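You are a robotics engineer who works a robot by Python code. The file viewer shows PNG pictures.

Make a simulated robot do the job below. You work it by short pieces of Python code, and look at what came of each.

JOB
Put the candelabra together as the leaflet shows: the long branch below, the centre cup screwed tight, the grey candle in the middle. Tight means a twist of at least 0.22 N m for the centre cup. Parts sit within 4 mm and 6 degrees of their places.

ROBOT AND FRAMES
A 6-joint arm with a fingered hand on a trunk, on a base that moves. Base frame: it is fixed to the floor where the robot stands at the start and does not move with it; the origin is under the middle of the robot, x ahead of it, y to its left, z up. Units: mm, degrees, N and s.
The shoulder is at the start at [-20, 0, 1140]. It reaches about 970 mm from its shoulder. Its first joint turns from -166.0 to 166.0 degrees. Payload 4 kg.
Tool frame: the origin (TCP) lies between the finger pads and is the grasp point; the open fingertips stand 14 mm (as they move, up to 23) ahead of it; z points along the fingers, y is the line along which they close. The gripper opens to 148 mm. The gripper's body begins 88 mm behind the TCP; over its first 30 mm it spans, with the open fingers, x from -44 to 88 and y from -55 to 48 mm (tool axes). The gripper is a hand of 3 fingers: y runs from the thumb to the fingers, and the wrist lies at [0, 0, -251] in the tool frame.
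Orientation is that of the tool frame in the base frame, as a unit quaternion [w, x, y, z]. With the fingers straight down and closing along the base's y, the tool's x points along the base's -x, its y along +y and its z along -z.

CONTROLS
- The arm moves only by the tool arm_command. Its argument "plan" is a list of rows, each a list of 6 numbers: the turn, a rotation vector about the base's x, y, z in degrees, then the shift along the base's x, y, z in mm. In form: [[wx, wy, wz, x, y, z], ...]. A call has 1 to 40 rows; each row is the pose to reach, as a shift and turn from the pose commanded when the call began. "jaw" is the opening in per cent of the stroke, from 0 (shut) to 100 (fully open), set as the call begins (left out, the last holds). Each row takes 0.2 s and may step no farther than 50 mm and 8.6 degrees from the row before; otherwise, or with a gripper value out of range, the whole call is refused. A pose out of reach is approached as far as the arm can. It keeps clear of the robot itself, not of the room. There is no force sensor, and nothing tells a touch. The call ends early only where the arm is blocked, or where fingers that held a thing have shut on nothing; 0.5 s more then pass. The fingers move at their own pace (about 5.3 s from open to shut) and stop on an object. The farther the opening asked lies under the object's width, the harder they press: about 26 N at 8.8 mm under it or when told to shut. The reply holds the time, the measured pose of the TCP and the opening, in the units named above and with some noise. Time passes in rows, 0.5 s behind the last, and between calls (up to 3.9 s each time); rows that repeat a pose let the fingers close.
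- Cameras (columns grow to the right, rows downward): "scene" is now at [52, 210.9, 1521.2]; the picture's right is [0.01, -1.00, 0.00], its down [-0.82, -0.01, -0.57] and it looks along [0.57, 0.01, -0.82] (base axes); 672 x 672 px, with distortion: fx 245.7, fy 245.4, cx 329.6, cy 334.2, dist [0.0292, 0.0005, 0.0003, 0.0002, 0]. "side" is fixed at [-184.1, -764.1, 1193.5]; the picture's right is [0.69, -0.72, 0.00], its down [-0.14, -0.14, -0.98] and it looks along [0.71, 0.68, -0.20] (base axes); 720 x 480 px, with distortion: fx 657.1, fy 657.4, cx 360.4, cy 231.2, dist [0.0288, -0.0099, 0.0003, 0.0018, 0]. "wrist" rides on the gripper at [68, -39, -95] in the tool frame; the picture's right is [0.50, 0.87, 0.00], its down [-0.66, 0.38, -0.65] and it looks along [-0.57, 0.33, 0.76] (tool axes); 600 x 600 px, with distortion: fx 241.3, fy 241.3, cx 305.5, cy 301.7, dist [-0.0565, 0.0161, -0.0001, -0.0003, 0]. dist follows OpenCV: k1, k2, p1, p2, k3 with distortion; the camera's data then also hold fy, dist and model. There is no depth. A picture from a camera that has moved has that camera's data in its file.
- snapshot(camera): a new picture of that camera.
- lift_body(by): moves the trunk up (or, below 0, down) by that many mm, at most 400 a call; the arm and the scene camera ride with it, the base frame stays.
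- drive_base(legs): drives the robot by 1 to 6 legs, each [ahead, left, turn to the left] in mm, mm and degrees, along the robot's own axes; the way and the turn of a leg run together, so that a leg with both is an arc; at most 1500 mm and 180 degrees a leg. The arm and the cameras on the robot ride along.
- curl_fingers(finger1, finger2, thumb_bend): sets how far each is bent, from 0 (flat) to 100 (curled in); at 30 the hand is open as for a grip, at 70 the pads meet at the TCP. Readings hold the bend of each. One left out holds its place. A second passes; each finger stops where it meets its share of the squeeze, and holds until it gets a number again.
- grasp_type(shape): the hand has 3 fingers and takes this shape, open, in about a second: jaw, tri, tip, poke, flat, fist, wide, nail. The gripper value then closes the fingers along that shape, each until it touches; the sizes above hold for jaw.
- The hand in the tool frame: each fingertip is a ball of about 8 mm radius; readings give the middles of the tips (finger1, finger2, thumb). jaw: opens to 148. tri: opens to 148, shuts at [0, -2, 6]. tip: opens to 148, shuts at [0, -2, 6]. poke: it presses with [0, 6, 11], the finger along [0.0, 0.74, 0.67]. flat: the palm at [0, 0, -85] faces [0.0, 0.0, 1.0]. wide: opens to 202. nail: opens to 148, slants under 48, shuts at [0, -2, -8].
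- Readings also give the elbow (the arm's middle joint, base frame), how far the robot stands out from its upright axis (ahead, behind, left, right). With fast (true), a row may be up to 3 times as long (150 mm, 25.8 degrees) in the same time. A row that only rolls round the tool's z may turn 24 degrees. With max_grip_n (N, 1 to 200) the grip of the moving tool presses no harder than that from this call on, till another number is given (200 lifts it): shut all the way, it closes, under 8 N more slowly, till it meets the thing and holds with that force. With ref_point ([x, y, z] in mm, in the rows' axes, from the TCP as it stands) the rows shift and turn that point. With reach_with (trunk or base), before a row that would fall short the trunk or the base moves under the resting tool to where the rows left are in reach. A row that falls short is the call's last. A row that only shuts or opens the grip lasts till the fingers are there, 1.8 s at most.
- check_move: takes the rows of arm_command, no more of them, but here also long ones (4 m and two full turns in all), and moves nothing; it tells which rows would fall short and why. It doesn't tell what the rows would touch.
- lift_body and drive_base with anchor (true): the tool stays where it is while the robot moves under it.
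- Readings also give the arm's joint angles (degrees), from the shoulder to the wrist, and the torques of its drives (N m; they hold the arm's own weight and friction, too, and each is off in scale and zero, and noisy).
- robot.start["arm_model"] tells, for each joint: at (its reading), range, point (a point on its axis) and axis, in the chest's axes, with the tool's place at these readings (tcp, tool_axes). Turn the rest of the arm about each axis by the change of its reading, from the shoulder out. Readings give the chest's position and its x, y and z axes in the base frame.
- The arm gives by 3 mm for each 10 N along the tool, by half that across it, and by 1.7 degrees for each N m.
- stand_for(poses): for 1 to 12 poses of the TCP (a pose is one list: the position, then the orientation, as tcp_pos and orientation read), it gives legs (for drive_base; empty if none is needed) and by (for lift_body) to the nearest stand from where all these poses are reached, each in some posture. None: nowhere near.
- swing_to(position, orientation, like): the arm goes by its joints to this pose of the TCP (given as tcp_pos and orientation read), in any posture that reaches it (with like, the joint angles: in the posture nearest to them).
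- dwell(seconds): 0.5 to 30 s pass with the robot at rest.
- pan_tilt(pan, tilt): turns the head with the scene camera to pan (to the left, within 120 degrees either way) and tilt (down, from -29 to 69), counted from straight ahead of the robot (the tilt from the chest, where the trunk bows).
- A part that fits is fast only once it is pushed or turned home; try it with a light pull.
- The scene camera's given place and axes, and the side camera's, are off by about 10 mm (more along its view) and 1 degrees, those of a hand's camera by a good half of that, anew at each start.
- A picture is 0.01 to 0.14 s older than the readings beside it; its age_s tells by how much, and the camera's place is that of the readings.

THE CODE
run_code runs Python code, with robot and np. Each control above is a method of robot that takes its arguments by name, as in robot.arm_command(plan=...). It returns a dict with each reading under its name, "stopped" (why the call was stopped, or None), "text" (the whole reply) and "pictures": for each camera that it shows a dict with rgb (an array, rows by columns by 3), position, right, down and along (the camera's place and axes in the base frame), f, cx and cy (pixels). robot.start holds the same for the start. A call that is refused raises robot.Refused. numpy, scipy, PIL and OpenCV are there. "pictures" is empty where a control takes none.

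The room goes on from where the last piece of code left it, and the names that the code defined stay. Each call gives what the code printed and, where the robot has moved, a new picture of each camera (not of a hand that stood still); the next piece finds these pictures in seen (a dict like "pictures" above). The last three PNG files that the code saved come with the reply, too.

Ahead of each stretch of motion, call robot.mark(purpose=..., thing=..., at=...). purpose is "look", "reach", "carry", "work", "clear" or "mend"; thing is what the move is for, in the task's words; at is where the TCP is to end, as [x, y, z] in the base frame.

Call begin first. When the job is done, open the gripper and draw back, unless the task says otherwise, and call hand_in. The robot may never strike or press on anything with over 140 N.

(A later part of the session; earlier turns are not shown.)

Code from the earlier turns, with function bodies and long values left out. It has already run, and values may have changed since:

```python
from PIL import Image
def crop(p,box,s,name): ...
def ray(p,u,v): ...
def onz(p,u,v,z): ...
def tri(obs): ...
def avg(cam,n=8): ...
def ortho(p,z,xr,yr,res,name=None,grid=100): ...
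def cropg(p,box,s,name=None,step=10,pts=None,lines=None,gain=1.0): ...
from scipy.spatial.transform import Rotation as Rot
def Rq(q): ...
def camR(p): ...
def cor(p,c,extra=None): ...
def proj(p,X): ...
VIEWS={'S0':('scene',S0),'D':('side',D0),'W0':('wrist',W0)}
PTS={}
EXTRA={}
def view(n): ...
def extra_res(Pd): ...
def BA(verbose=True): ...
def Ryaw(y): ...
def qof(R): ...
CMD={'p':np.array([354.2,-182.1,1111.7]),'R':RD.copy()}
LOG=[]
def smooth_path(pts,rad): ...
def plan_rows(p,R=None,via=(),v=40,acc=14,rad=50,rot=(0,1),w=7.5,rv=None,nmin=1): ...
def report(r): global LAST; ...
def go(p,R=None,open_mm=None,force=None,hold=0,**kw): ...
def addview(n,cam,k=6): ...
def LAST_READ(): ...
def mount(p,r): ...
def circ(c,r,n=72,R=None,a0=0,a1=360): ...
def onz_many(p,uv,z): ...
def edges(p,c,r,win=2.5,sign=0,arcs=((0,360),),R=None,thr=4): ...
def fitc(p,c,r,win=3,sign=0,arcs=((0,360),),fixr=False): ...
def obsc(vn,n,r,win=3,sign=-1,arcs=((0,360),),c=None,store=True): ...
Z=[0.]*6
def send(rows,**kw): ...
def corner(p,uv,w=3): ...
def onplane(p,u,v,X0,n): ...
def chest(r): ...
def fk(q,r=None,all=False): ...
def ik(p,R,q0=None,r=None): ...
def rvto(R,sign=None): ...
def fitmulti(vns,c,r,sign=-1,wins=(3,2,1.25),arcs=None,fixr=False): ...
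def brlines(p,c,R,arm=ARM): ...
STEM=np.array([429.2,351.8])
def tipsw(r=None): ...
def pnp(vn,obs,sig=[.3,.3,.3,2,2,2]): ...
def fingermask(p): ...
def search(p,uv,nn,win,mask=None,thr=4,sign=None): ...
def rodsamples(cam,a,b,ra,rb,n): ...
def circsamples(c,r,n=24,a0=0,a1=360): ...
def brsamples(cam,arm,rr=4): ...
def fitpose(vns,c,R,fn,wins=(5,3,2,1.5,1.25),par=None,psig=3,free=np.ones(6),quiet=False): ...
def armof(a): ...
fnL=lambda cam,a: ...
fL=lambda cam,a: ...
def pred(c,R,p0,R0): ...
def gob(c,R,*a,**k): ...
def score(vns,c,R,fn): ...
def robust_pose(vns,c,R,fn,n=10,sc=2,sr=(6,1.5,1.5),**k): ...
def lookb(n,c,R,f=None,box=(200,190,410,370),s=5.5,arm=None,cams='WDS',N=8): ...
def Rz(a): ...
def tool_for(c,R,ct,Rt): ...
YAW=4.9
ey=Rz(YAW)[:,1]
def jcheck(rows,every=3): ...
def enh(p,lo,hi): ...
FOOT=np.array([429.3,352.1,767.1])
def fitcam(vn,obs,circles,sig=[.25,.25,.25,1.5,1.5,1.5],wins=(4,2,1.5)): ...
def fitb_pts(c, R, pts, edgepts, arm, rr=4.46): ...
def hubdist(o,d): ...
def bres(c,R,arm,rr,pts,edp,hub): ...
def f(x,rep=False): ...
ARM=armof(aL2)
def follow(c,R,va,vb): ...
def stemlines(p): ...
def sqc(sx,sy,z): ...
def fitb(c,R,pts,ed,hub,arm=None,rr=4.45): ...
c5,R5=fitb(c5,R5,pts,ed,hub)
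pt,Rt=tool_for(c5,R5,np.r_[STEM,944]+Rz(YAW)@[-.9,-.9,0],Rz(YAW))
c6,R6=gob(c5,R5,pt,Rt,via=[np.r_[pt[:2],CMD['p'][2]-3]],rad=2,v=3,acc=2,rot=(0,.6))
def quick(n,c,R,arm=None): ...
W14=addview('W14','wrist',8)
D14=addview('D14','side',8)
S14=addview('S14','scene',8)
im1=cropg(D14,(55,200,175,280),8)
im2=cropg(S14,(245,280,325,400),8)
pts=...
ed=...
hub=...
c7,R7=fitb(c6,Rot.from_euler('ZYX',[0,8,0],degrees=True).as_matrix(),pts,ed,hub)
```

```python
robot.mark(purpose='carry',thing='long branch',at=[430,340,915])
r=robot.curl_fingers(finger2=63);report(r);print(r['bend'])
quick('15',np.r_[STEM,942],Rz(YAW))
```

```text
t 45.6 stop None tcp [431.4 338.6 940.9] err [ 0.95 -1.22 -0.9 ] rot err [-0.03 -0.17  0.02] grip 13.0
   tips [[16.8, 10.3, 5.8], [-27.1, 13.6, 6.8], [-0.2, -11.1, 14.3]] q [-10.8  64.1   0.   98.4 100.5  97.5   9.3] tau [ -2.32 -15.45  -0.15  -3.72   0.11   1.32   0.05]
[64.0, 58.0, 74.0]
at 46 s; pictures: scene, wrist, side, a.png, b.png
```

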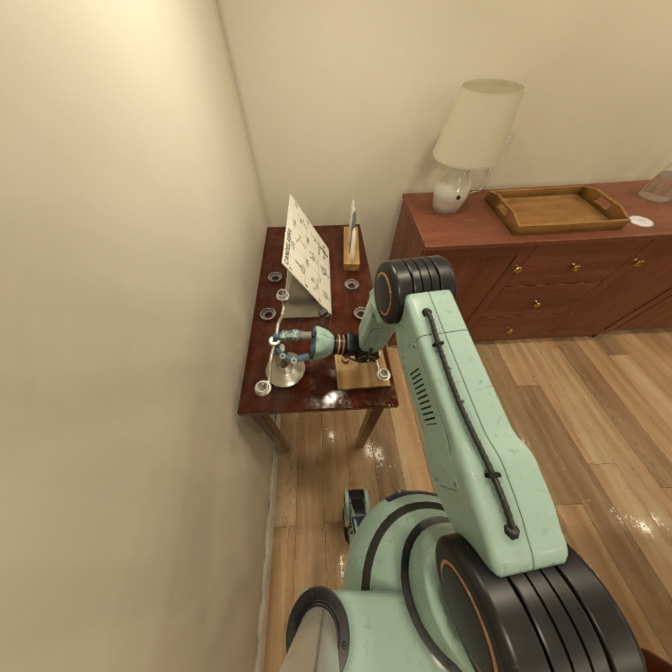

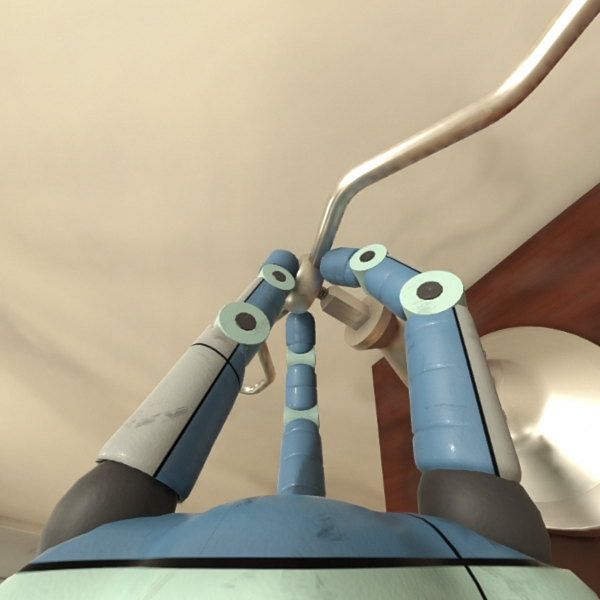

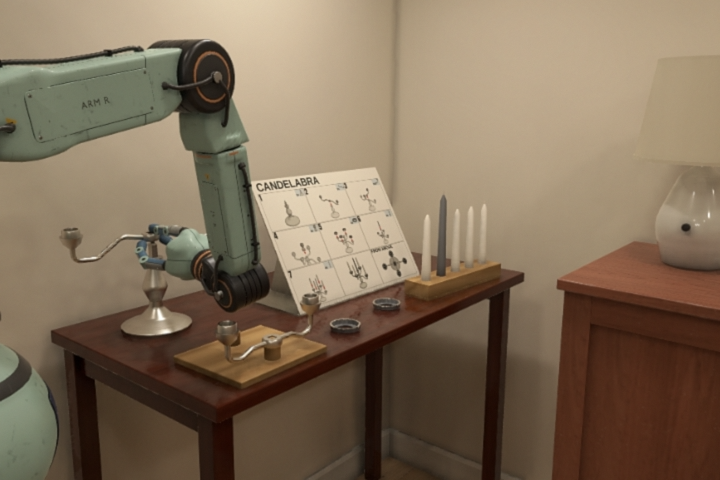

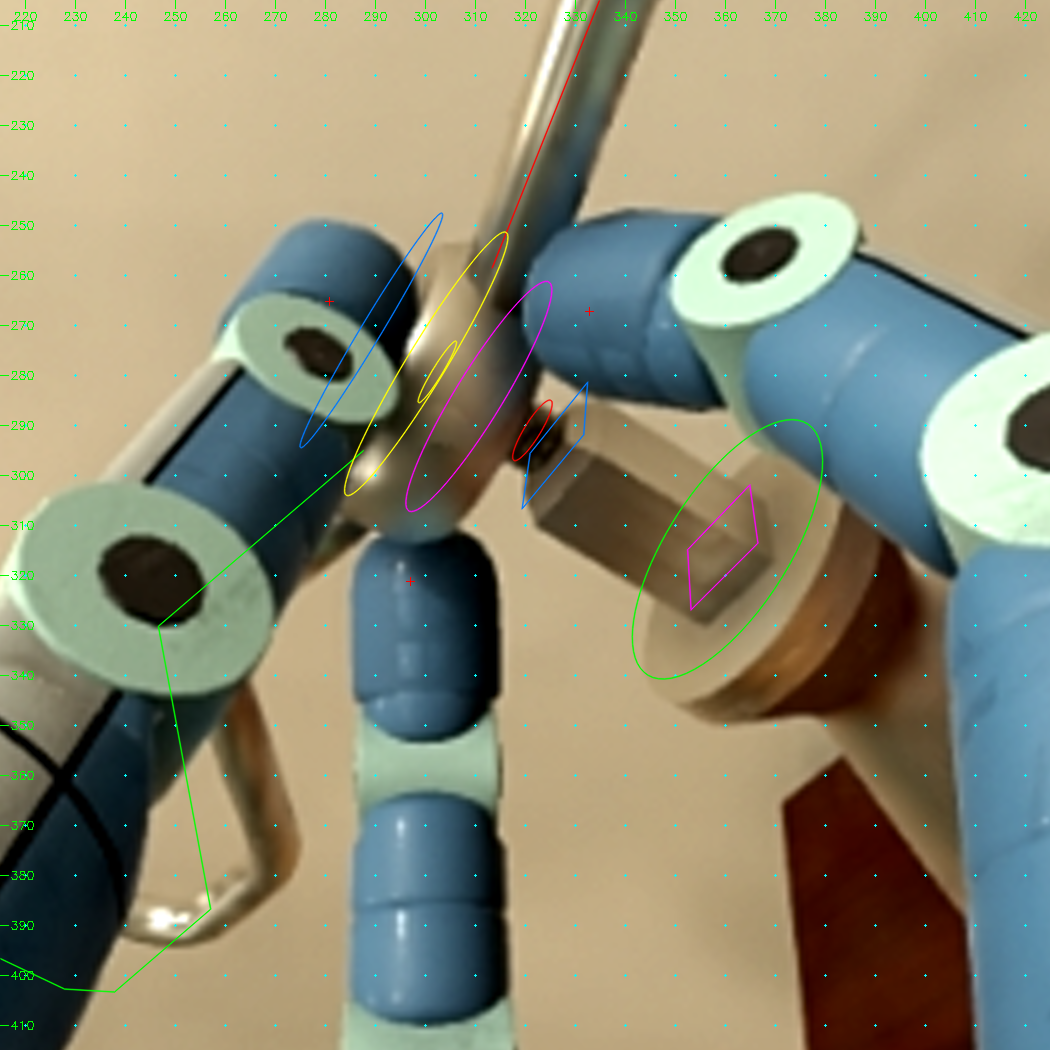

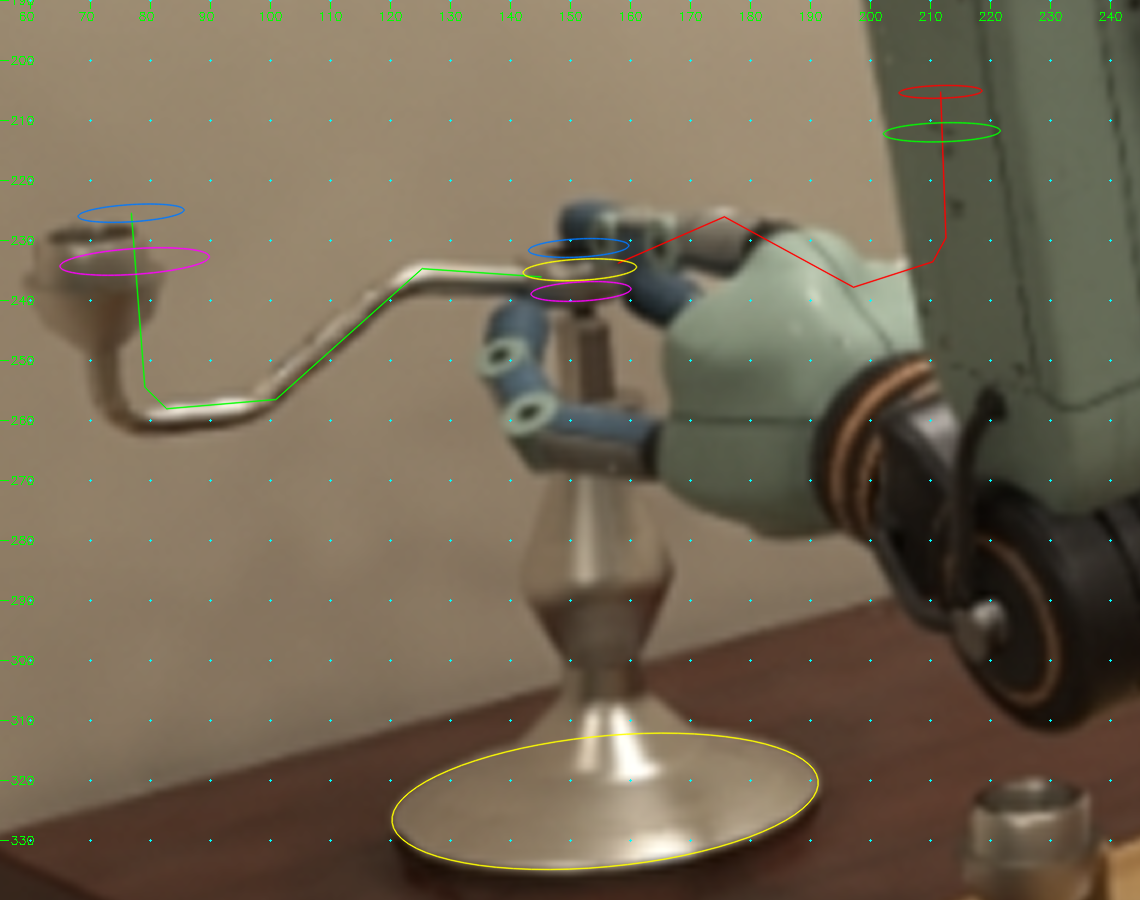

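```python
def scene_yaw(vn,zn,zf,un,uf):
    p=view(vn);a=onz(p,*un,zn);b=onz(p,*uf,zf);return np.degrees(np.arctan2(*(b-a)[1::-1])),(a+b)/2,np.linalg.norm(b-a)/2
print(scene_yaw('S15',977,981,(262,385.5),(282.5,292.5)))
ax=np.r_[STEM,CMD['p'][2]]
pt=ax+Rz(7)@(CMD['p']-ax)+[0.3,0.3,-7];Rt=Rz(7)@CMD['R']
r=go(pt,Rt,v=2.5,acc=1.5,rot=(.35,1),w=2.5,nmin=6);print(r['bend'])
quick('16',np.r_[STEM,934],Rz(YAW))
cropg(VIEWS['S16'][1],(240,275,340,400),8,'c.png',lines=brlines(view('S16'),np.r_[STEM,934],Rz(YAW),ARM))
```

```text
(np.float64(-2.135613545261239), array([426.04, 347.86, 979.  ]), np.float64(147.7775902154884))
t 47.0 stop None tcp [432.1 340.7 935.6] err [-0.1   0.34  0.8 ] rot err [-0.33  0.15 -0.27] grip 13.0
   tips [[17.7, 10.3, 5.4], [-26.7, 12.1, 7.1], [-0.2, -11.1, 14.3]] q [-10.6  66.6   0.   91.2  94.4  98.4  14.9] tau [ -3.22 -15.17   0.06  -4.17  -0.14   0.99   0.02]
[64.0, 58.0, 73.0]
at 47 s; pictures: scene, wrist, side, a.png, b.png, c.png
```

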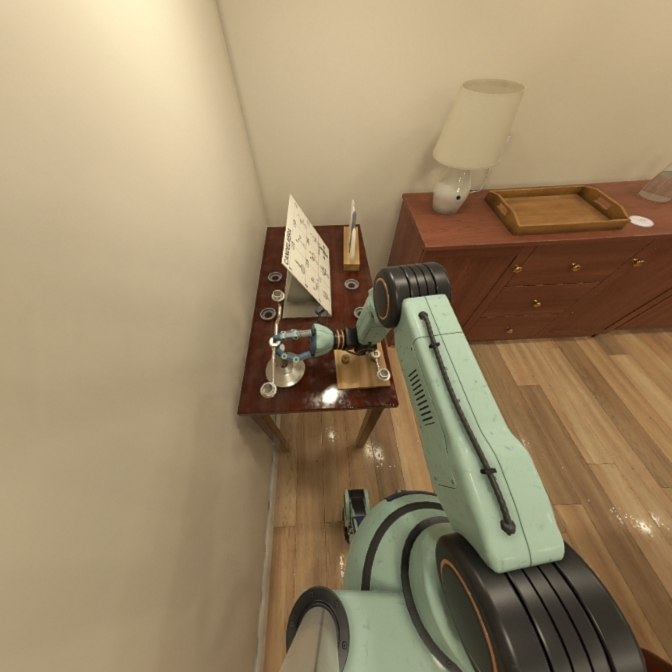

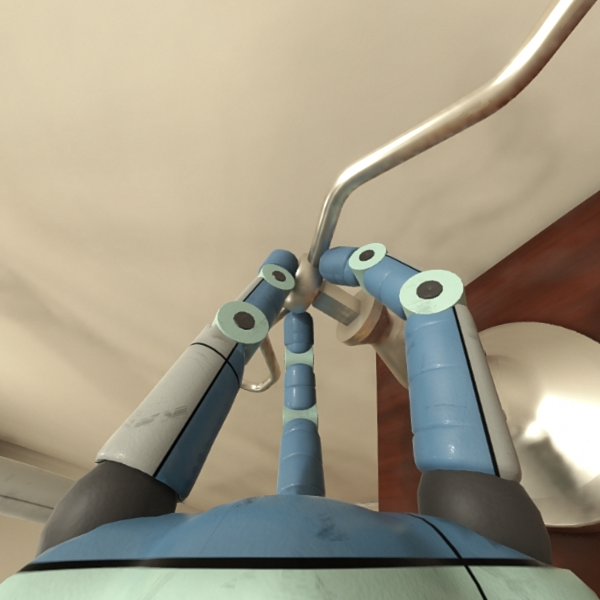

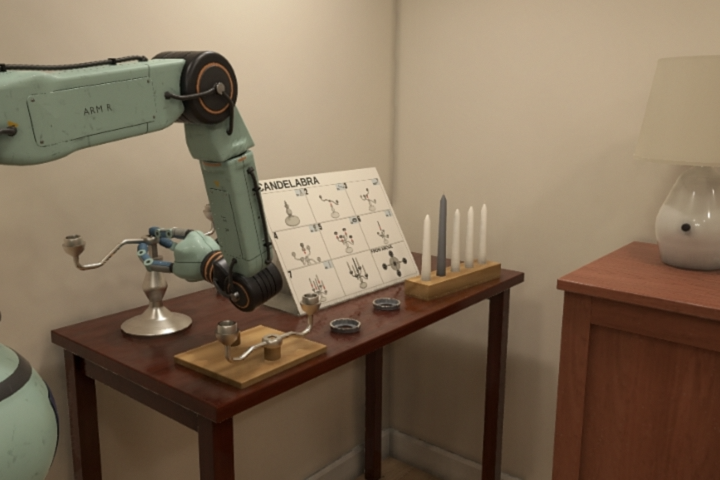

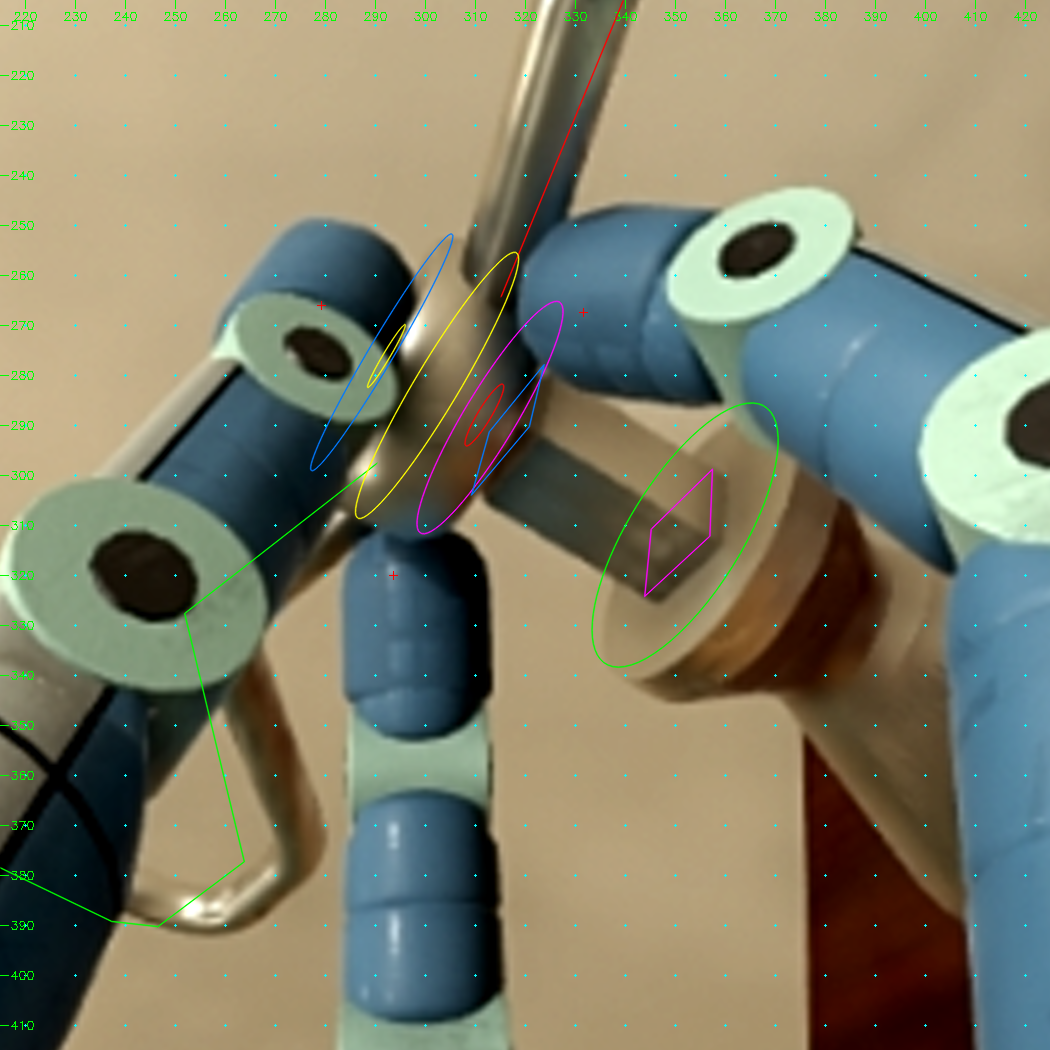

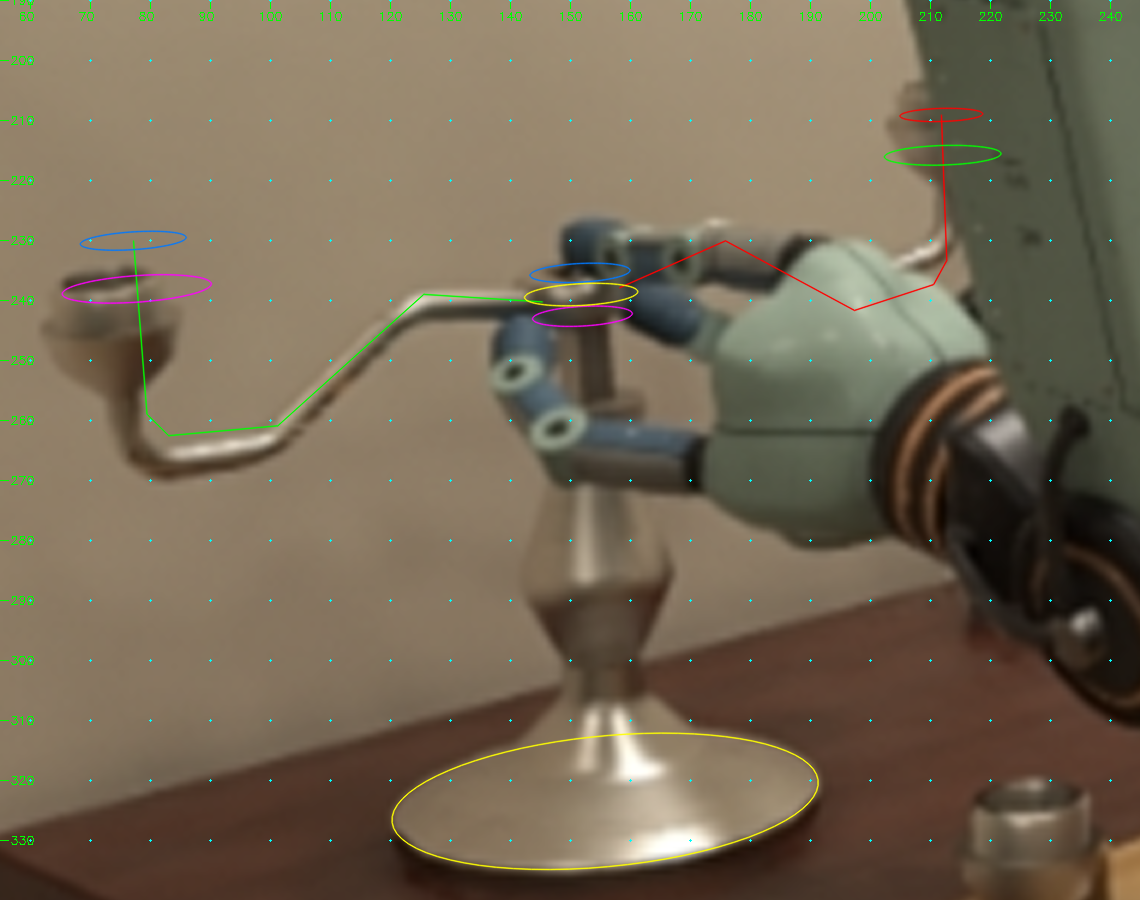

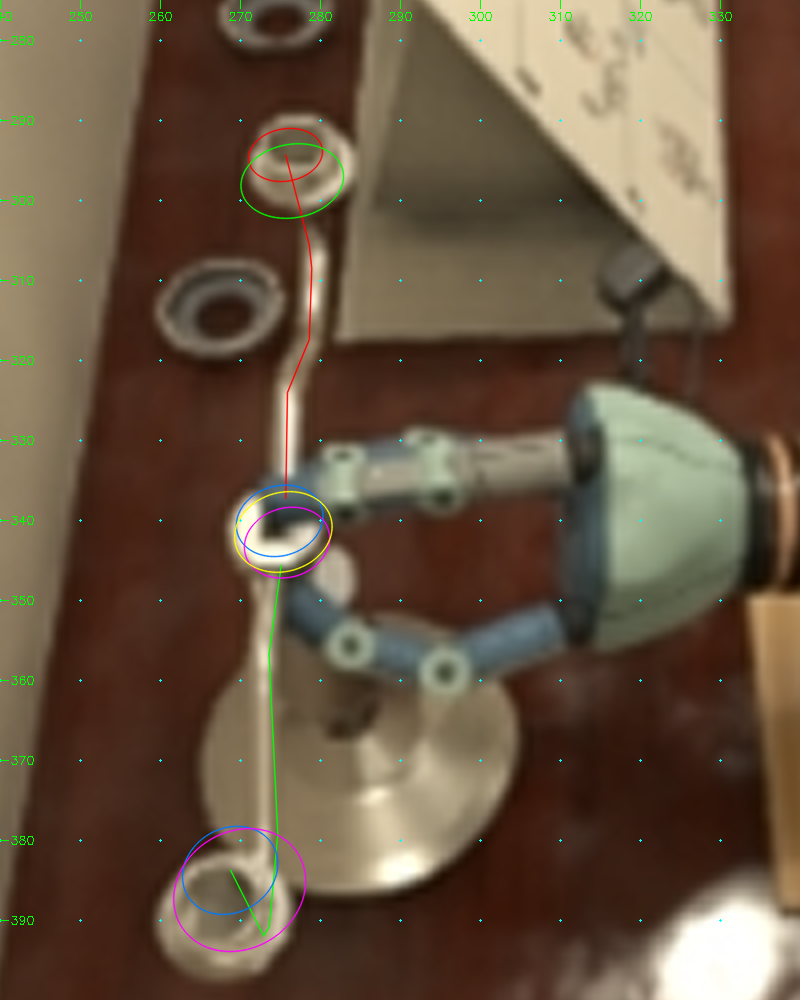

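```python
ax=np.r_[STEM,CMD['p'][2]]
d=ax+Rz(2)@(CMD['p']-ax)-CMD['p']
rows=[[0,0,2,*d]]*4+[[0,0,2,d[0],d[1],-z] for z in (1,3,6,9,12,15,18,20)]
r=send(rows,jaw=70/1.48);print(r['bend'])
HUB1=np.r_[STEM,907.4]
quick('17',HUB1,Rz(YAW))
cropg(VIEWS['S17'][1],(240,275,340,400),8,'c.png',lines=brlines(view('S17'),HUB1,Rz(YAW),ARM))
```

```text
t 49.9 stop None tcp [434.3 340.4 914.9] err [ 1.7  -0.07  0.1 ] rot err [-0.34  0.11 -0.15] grip 68.9
   tips [[35.9, 19.9, 6.2], [-37.7, 21.6, 5.0], [0.1, -43.0, 6.5]] q [-10.5  70.    0.   86.9  92.6  98.9  15.8] tau [ -0.85 -15.34   0.16  -4.47   0.64   0.84   0.01]
[52.0, 51.0, 51.0]
at 50 s; pictures: scene, wrist, side, a.png, b.png, c.png
```

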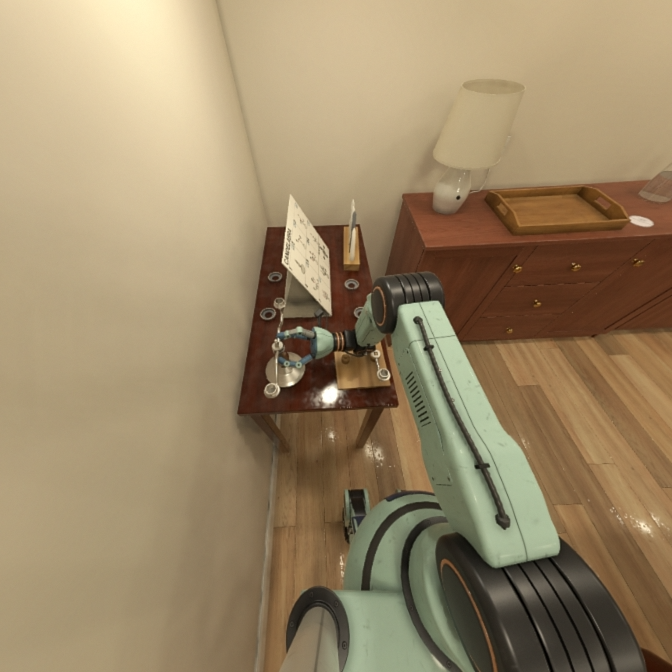

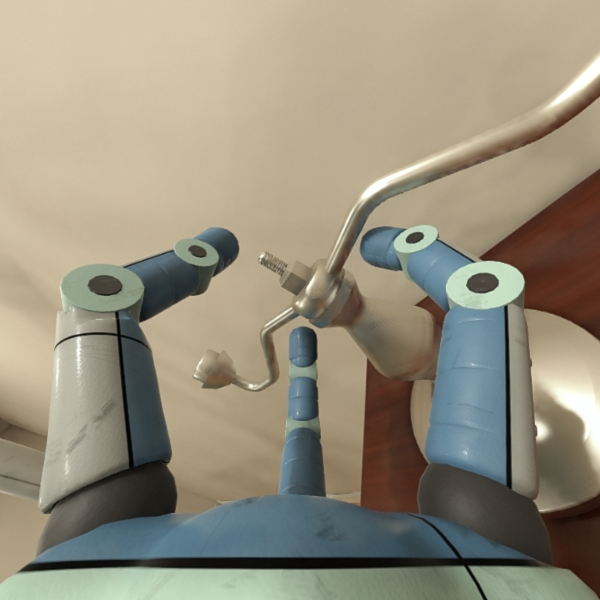

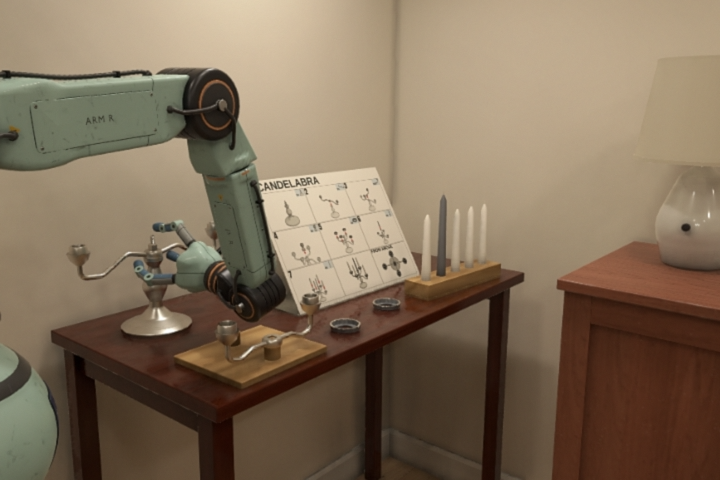

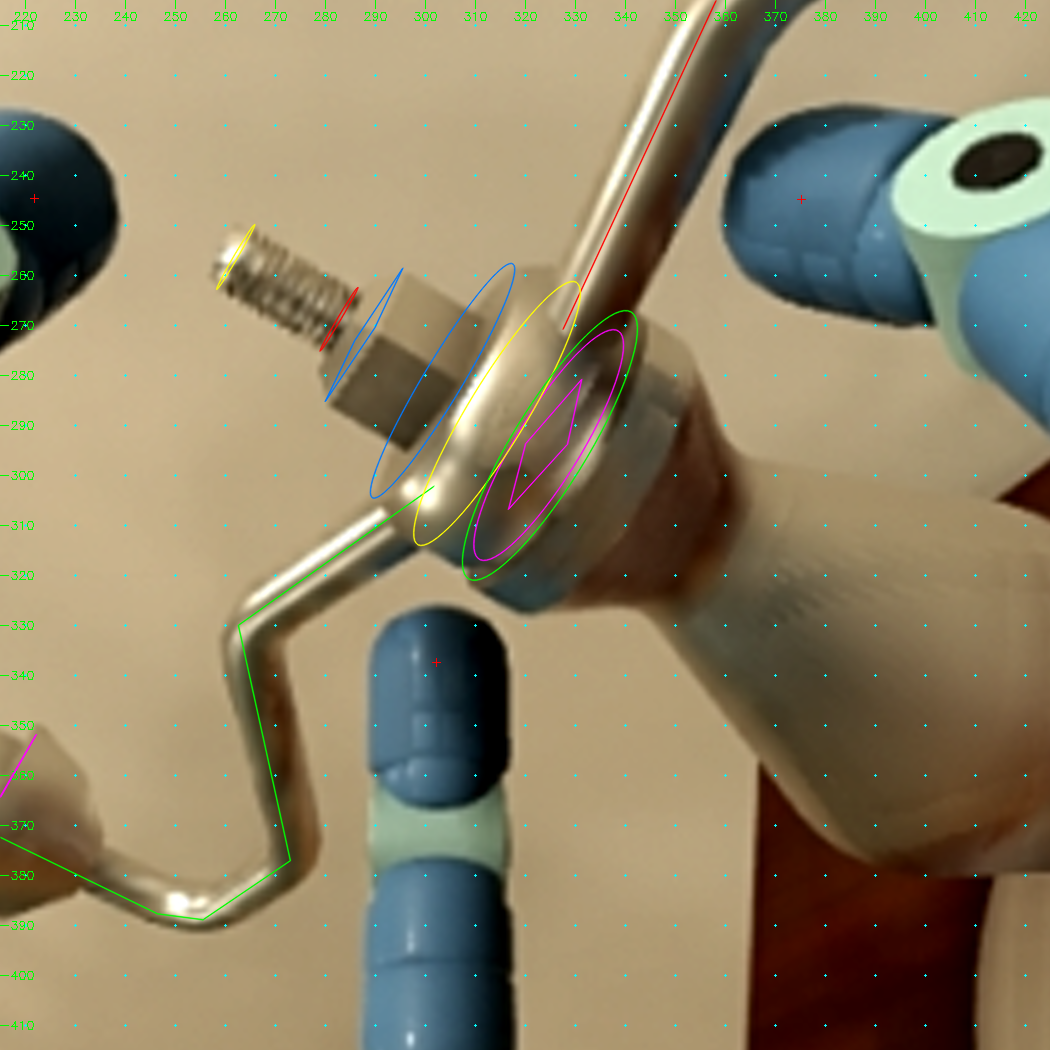

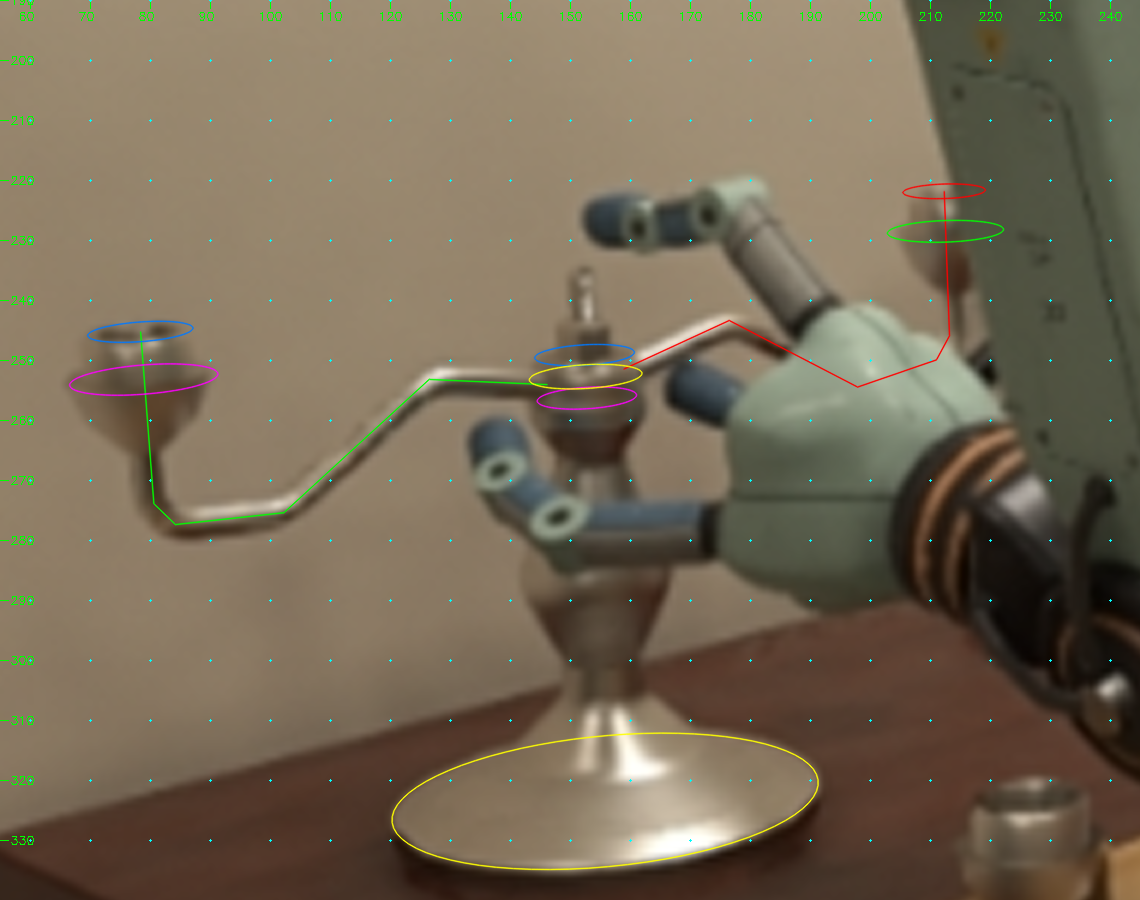

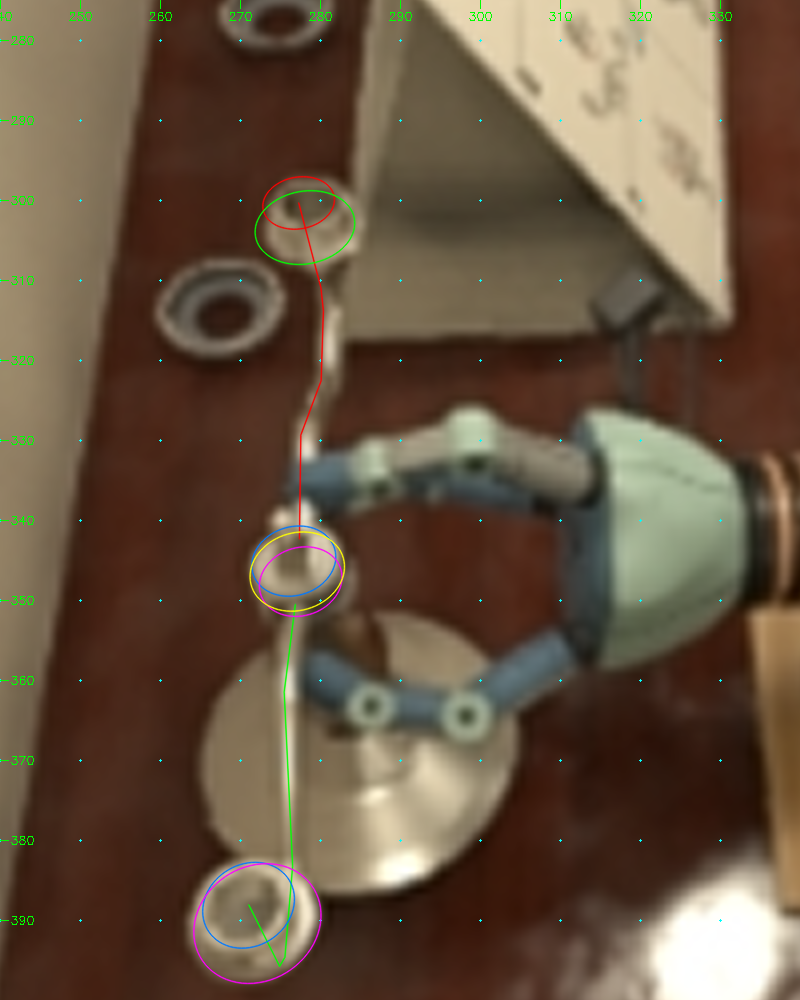

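```python
CMD['p']+=np.array([.85,-.4,-.1])
hS=PTS['hubS']-[0,0,7]
for uv in ((281,336.5),(292,332.8),(302,334),(308.5,329.5),(310,323),(310,314),(262,343),(252,348.5),(240,358.5),(229,357.5),(227.5,351)):
    print(uv,(onplane(view('D'),*uv,hS,ey)-hS)@Rz(YAW))
pg=np.r_[hS[:2],hS[2]-2.5+5.3]
rows=plan_rows(pg,Ryaw(-175.2),via=[CMD['p']+[16,-62,8],[pg[0],pg[1],925]],rad=[30,85],v=34,acc=8,rot=(0,.6),w=8.3)
print(len(rows));jcheck(rows,2)
robot.mark(purpose='reach',thing='short branch',at=pg.tolist())
r=send(rows,jaw=50/1.48)
W18=addview('W18','wrist');p=view('W18');c,rad,e,E=fitc(p,PTS['hubS'],15.1,4,-1);print(c,rad,e,mount(W18,LAST)[0],proj(p,c))
cropg(W18,(200,200,420,380),5,'a.png',lines=[proj(p,circ(c,rad))],pts=proj(p,tipsw()))
```

```text
(281, 336.5) [21.47  0.    1.14]
(292, 332.8) [48.15  0.    0.18]
(302, 334) [73.19 -0.   -9.13]
(308.5, 329.5) [90.06 -0.   -5.52]
(310, 323) [94.1  -0.    5.51]
(310, 314) [94.26 -0.   22.24]
(262, 343) [-22.39  -0.     2.55]
(252, 348.5) [-44.51  -0.    -0.27]
(240, 358.5) [-70.36  -0.    -9.19]
(229, 357.5) [-92.65  -0.    -0.44]
(227.5, 351) [-95.23   0.    11.09]
25
0 [434. 338. 915.] [-10.  69.   0.  87.  92.  98.  16.] 0.0 elbow [ 348.   65. 1193.] wrist [480.  95. 873.]
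2 [439. 320. 917.] [-8. 64.  0. 92. 88. 91. 17.] 0.0 elbow [ 344.   49. 1227.] wrist [484.  74. 910.]
4 [446. 287. 921.] [-5. 55.  0. 97. 81. 79. 22.] 0.0 elbow [ 327.   29. 1286.] wrist [487.  47. 978.]
6 [452. 251. 923.] [ -4.  46.   0. 102.  72.  66.  30.] 0.0 elbow [ 300.   20. 1338.] wrist [ 486.   35. 1045.]
8 [455. 215. 923.] [ -4.  38.   0. 104.  60.  54.  41.] 0.0 elbow [ 272.   21. 1378.] wrist [ 481.   40. 1101.]
10 [458. 178. 924.] [ -7.  33.   0. 105.  42.  44.  57.] 0.0 elbow [ 247.   28. 1404.] wrist [ 475.   59. 1143.]
12 [461. 142. 924.] [-10.  30.   0. 106.  19.  39.  80.] 0.0 elbow [ 231.   39. 1418.] wrist [ 469.   87. 1169.]
14 [464. 105. 922.] [-12.  29.   0. 106.  -2.  38.  99.] 0.0 elbow [ 228.   47. 1420.] wrist [ 464.  105. 1172.]
16 [467.  73. 906.] [ -9.  31.   0. 107.  -2.  36.  95.] 0.0 elbow [ 236.   34. 1414.] wrist [ 467.   73. 1157.]
18 [469.  53. 876.] [ -6.  34.   0. 107.  -1.  32.  92.] 0.0 elbow [ 253.   27. 1398.] wrist [ 469.   53. 1126.]
20 [469.  49. 839.] [ -6.  39.   0. 106.  -1.  28.  92.] 0.0 elbow [ 273.   26. 1376.] wrist [ 469.   49. 1090.]
22 [469.  49. 813.] [ -6.  42.   0. 106.  -1.  26.  92.] 0.0 elbow [ 286.   28. 1358.] wrist [ 469.   49. 1063.]
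24 [469.  49. 803.] [ -6.  43.   0. 105.  -2.  25.  92.] 0.0 elbow [ 291.   28. 1351.] wrist [ 469.   49. 1054.]
t 55.2 stop None tcp [469.   47.8 802.9] err [-0.37 -0.73 -0.29] rot err [ 0.    0.   -0.21] grip 50.6
   tips [[28.5, 15.5, 5.6], [-29.5, 16.4, 5.3], [-0.1, -32.7, 6.1]] q [ -5.6  43.4   0.  105.   -1.9  25.   92.7] tau [ -0.74 -13.69  -0.06  -5.57   0.14   0.09   0.04]
[469.49  48.   807.39] 15.051777491571587 0.06987962556122262 [ 68.6  -38.54 -93.3 ] [[299.33 298.86]]
at 55 s; pictures: scene, wrist, side, a.png
```

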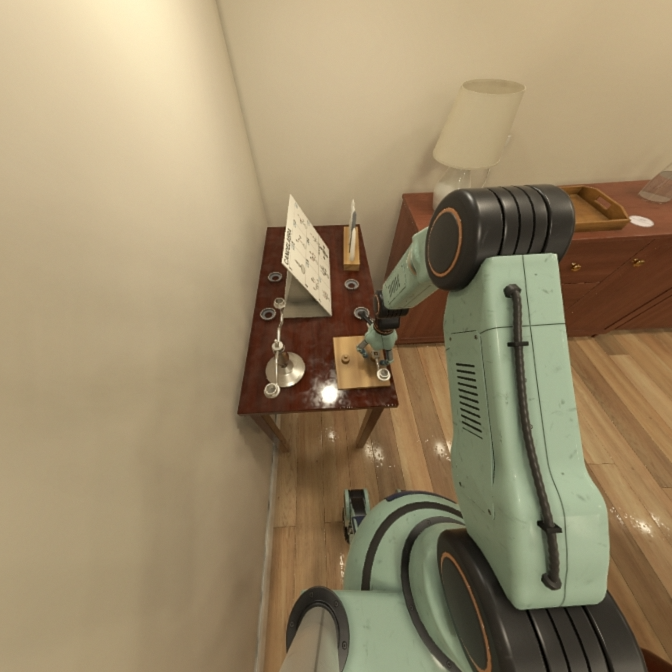

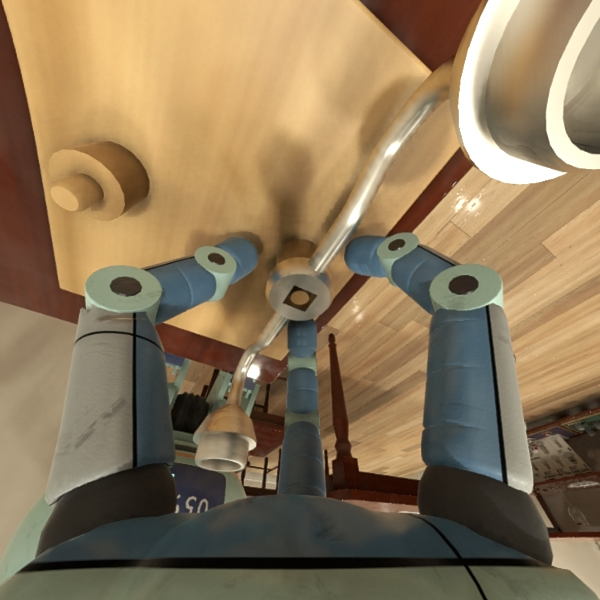

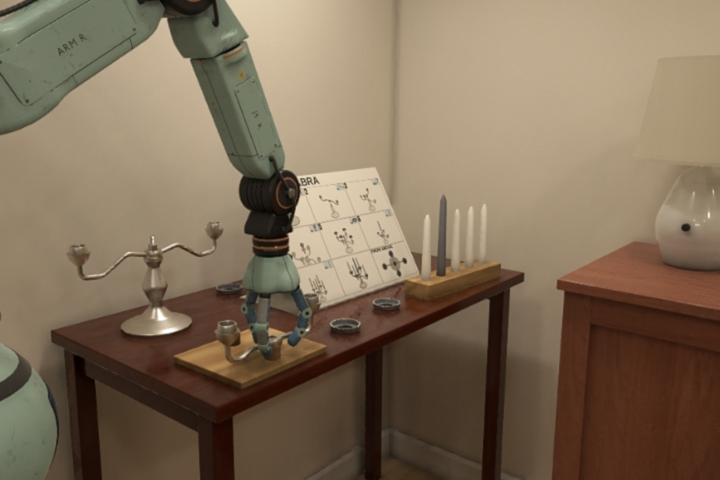

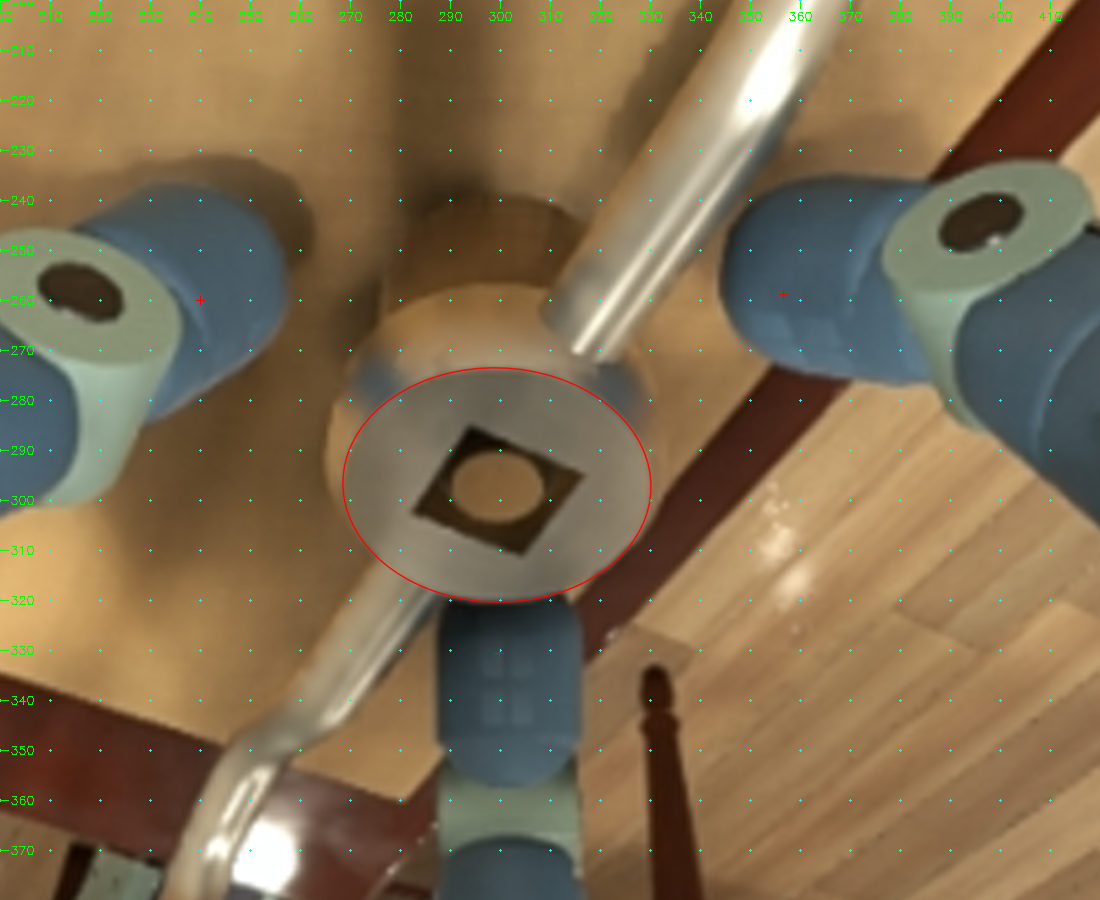

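```python
r=send([Z],jaw=0,max_grip_n=9);print(r['bend'])
W19=addview('W19','wrist',3);p=view('W19');c,rad,e,E=fitc(p,PTS['hubS'],15.1,4,-1);print(c,rad,e,proj(p,c))
cropg(W19,(200,200,420,380),5,'a.png',lines=[proj(p,circ(c,rad))],pts=proj(p,tipsw()))
robot.mark(purpose='carry',thing='short branch',at=[429,352,928])
r=go(CMD['p']+[0,0,8],v=3,acc=2);print(r['bend'])
W20=addview('W20','wrist',3);p=view('W20');c,rad,e,E=fitc(p,PTS['hubS']+[0,0,7],15.1,5,-1);print(c,rad,e,proj(p,c))
cropg(W20,(200,200,420,380),5,'b.png',lines=[proj(p,circ(c,rad))],pts=proj(p,tipsw()))
```

```text
t 56.9 stop None tcp [467.9  48.5 803.6] err [-1.47 -0.03  0.41] rot err [-0.    0.11 -0.21] grip 27.8
   tips [[19.2, 10.7, 6.1], [-17.9, 11.0, 6.1], [-0.2, -23.3, 6.0]] q [ -5.6  43.3   0.  105.1  -1.9  25.   92.7] tau [ -0.66 -13.78  -0.16  -5.9    0.12   0.04   0.1 ]
[63.0, 63.0, 62.0]
[468.57  47.5  807.39] 15.261478249364673 0.06570274516439678 [[300.38 297.31]]
t 58.2 stop None tcp [468.7  47.9 811.4] err [-0.67 -0.63  0.21] rot err [ 0.    0.   -0.21] grip 28.1
   tips [[19.2, 10.7, 6.1], [-17.9, 11.0, 6.1], [0.0, -22.0, 5.2]] q [ -5.6  42.3   0.  105.4  -1.8  25.7  92.6] tau [ -0.42 -13.81   0.05  -7.08   0.18   0.     0.  ]
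[63.0, 63.0, 62.0]
[469.91  47.84 814.39] 15.182223424235637 0.05773648332308401 [[301.13 297.34]]
at 58 s; pictures: scene, wrist, side, a.png, b.png
```

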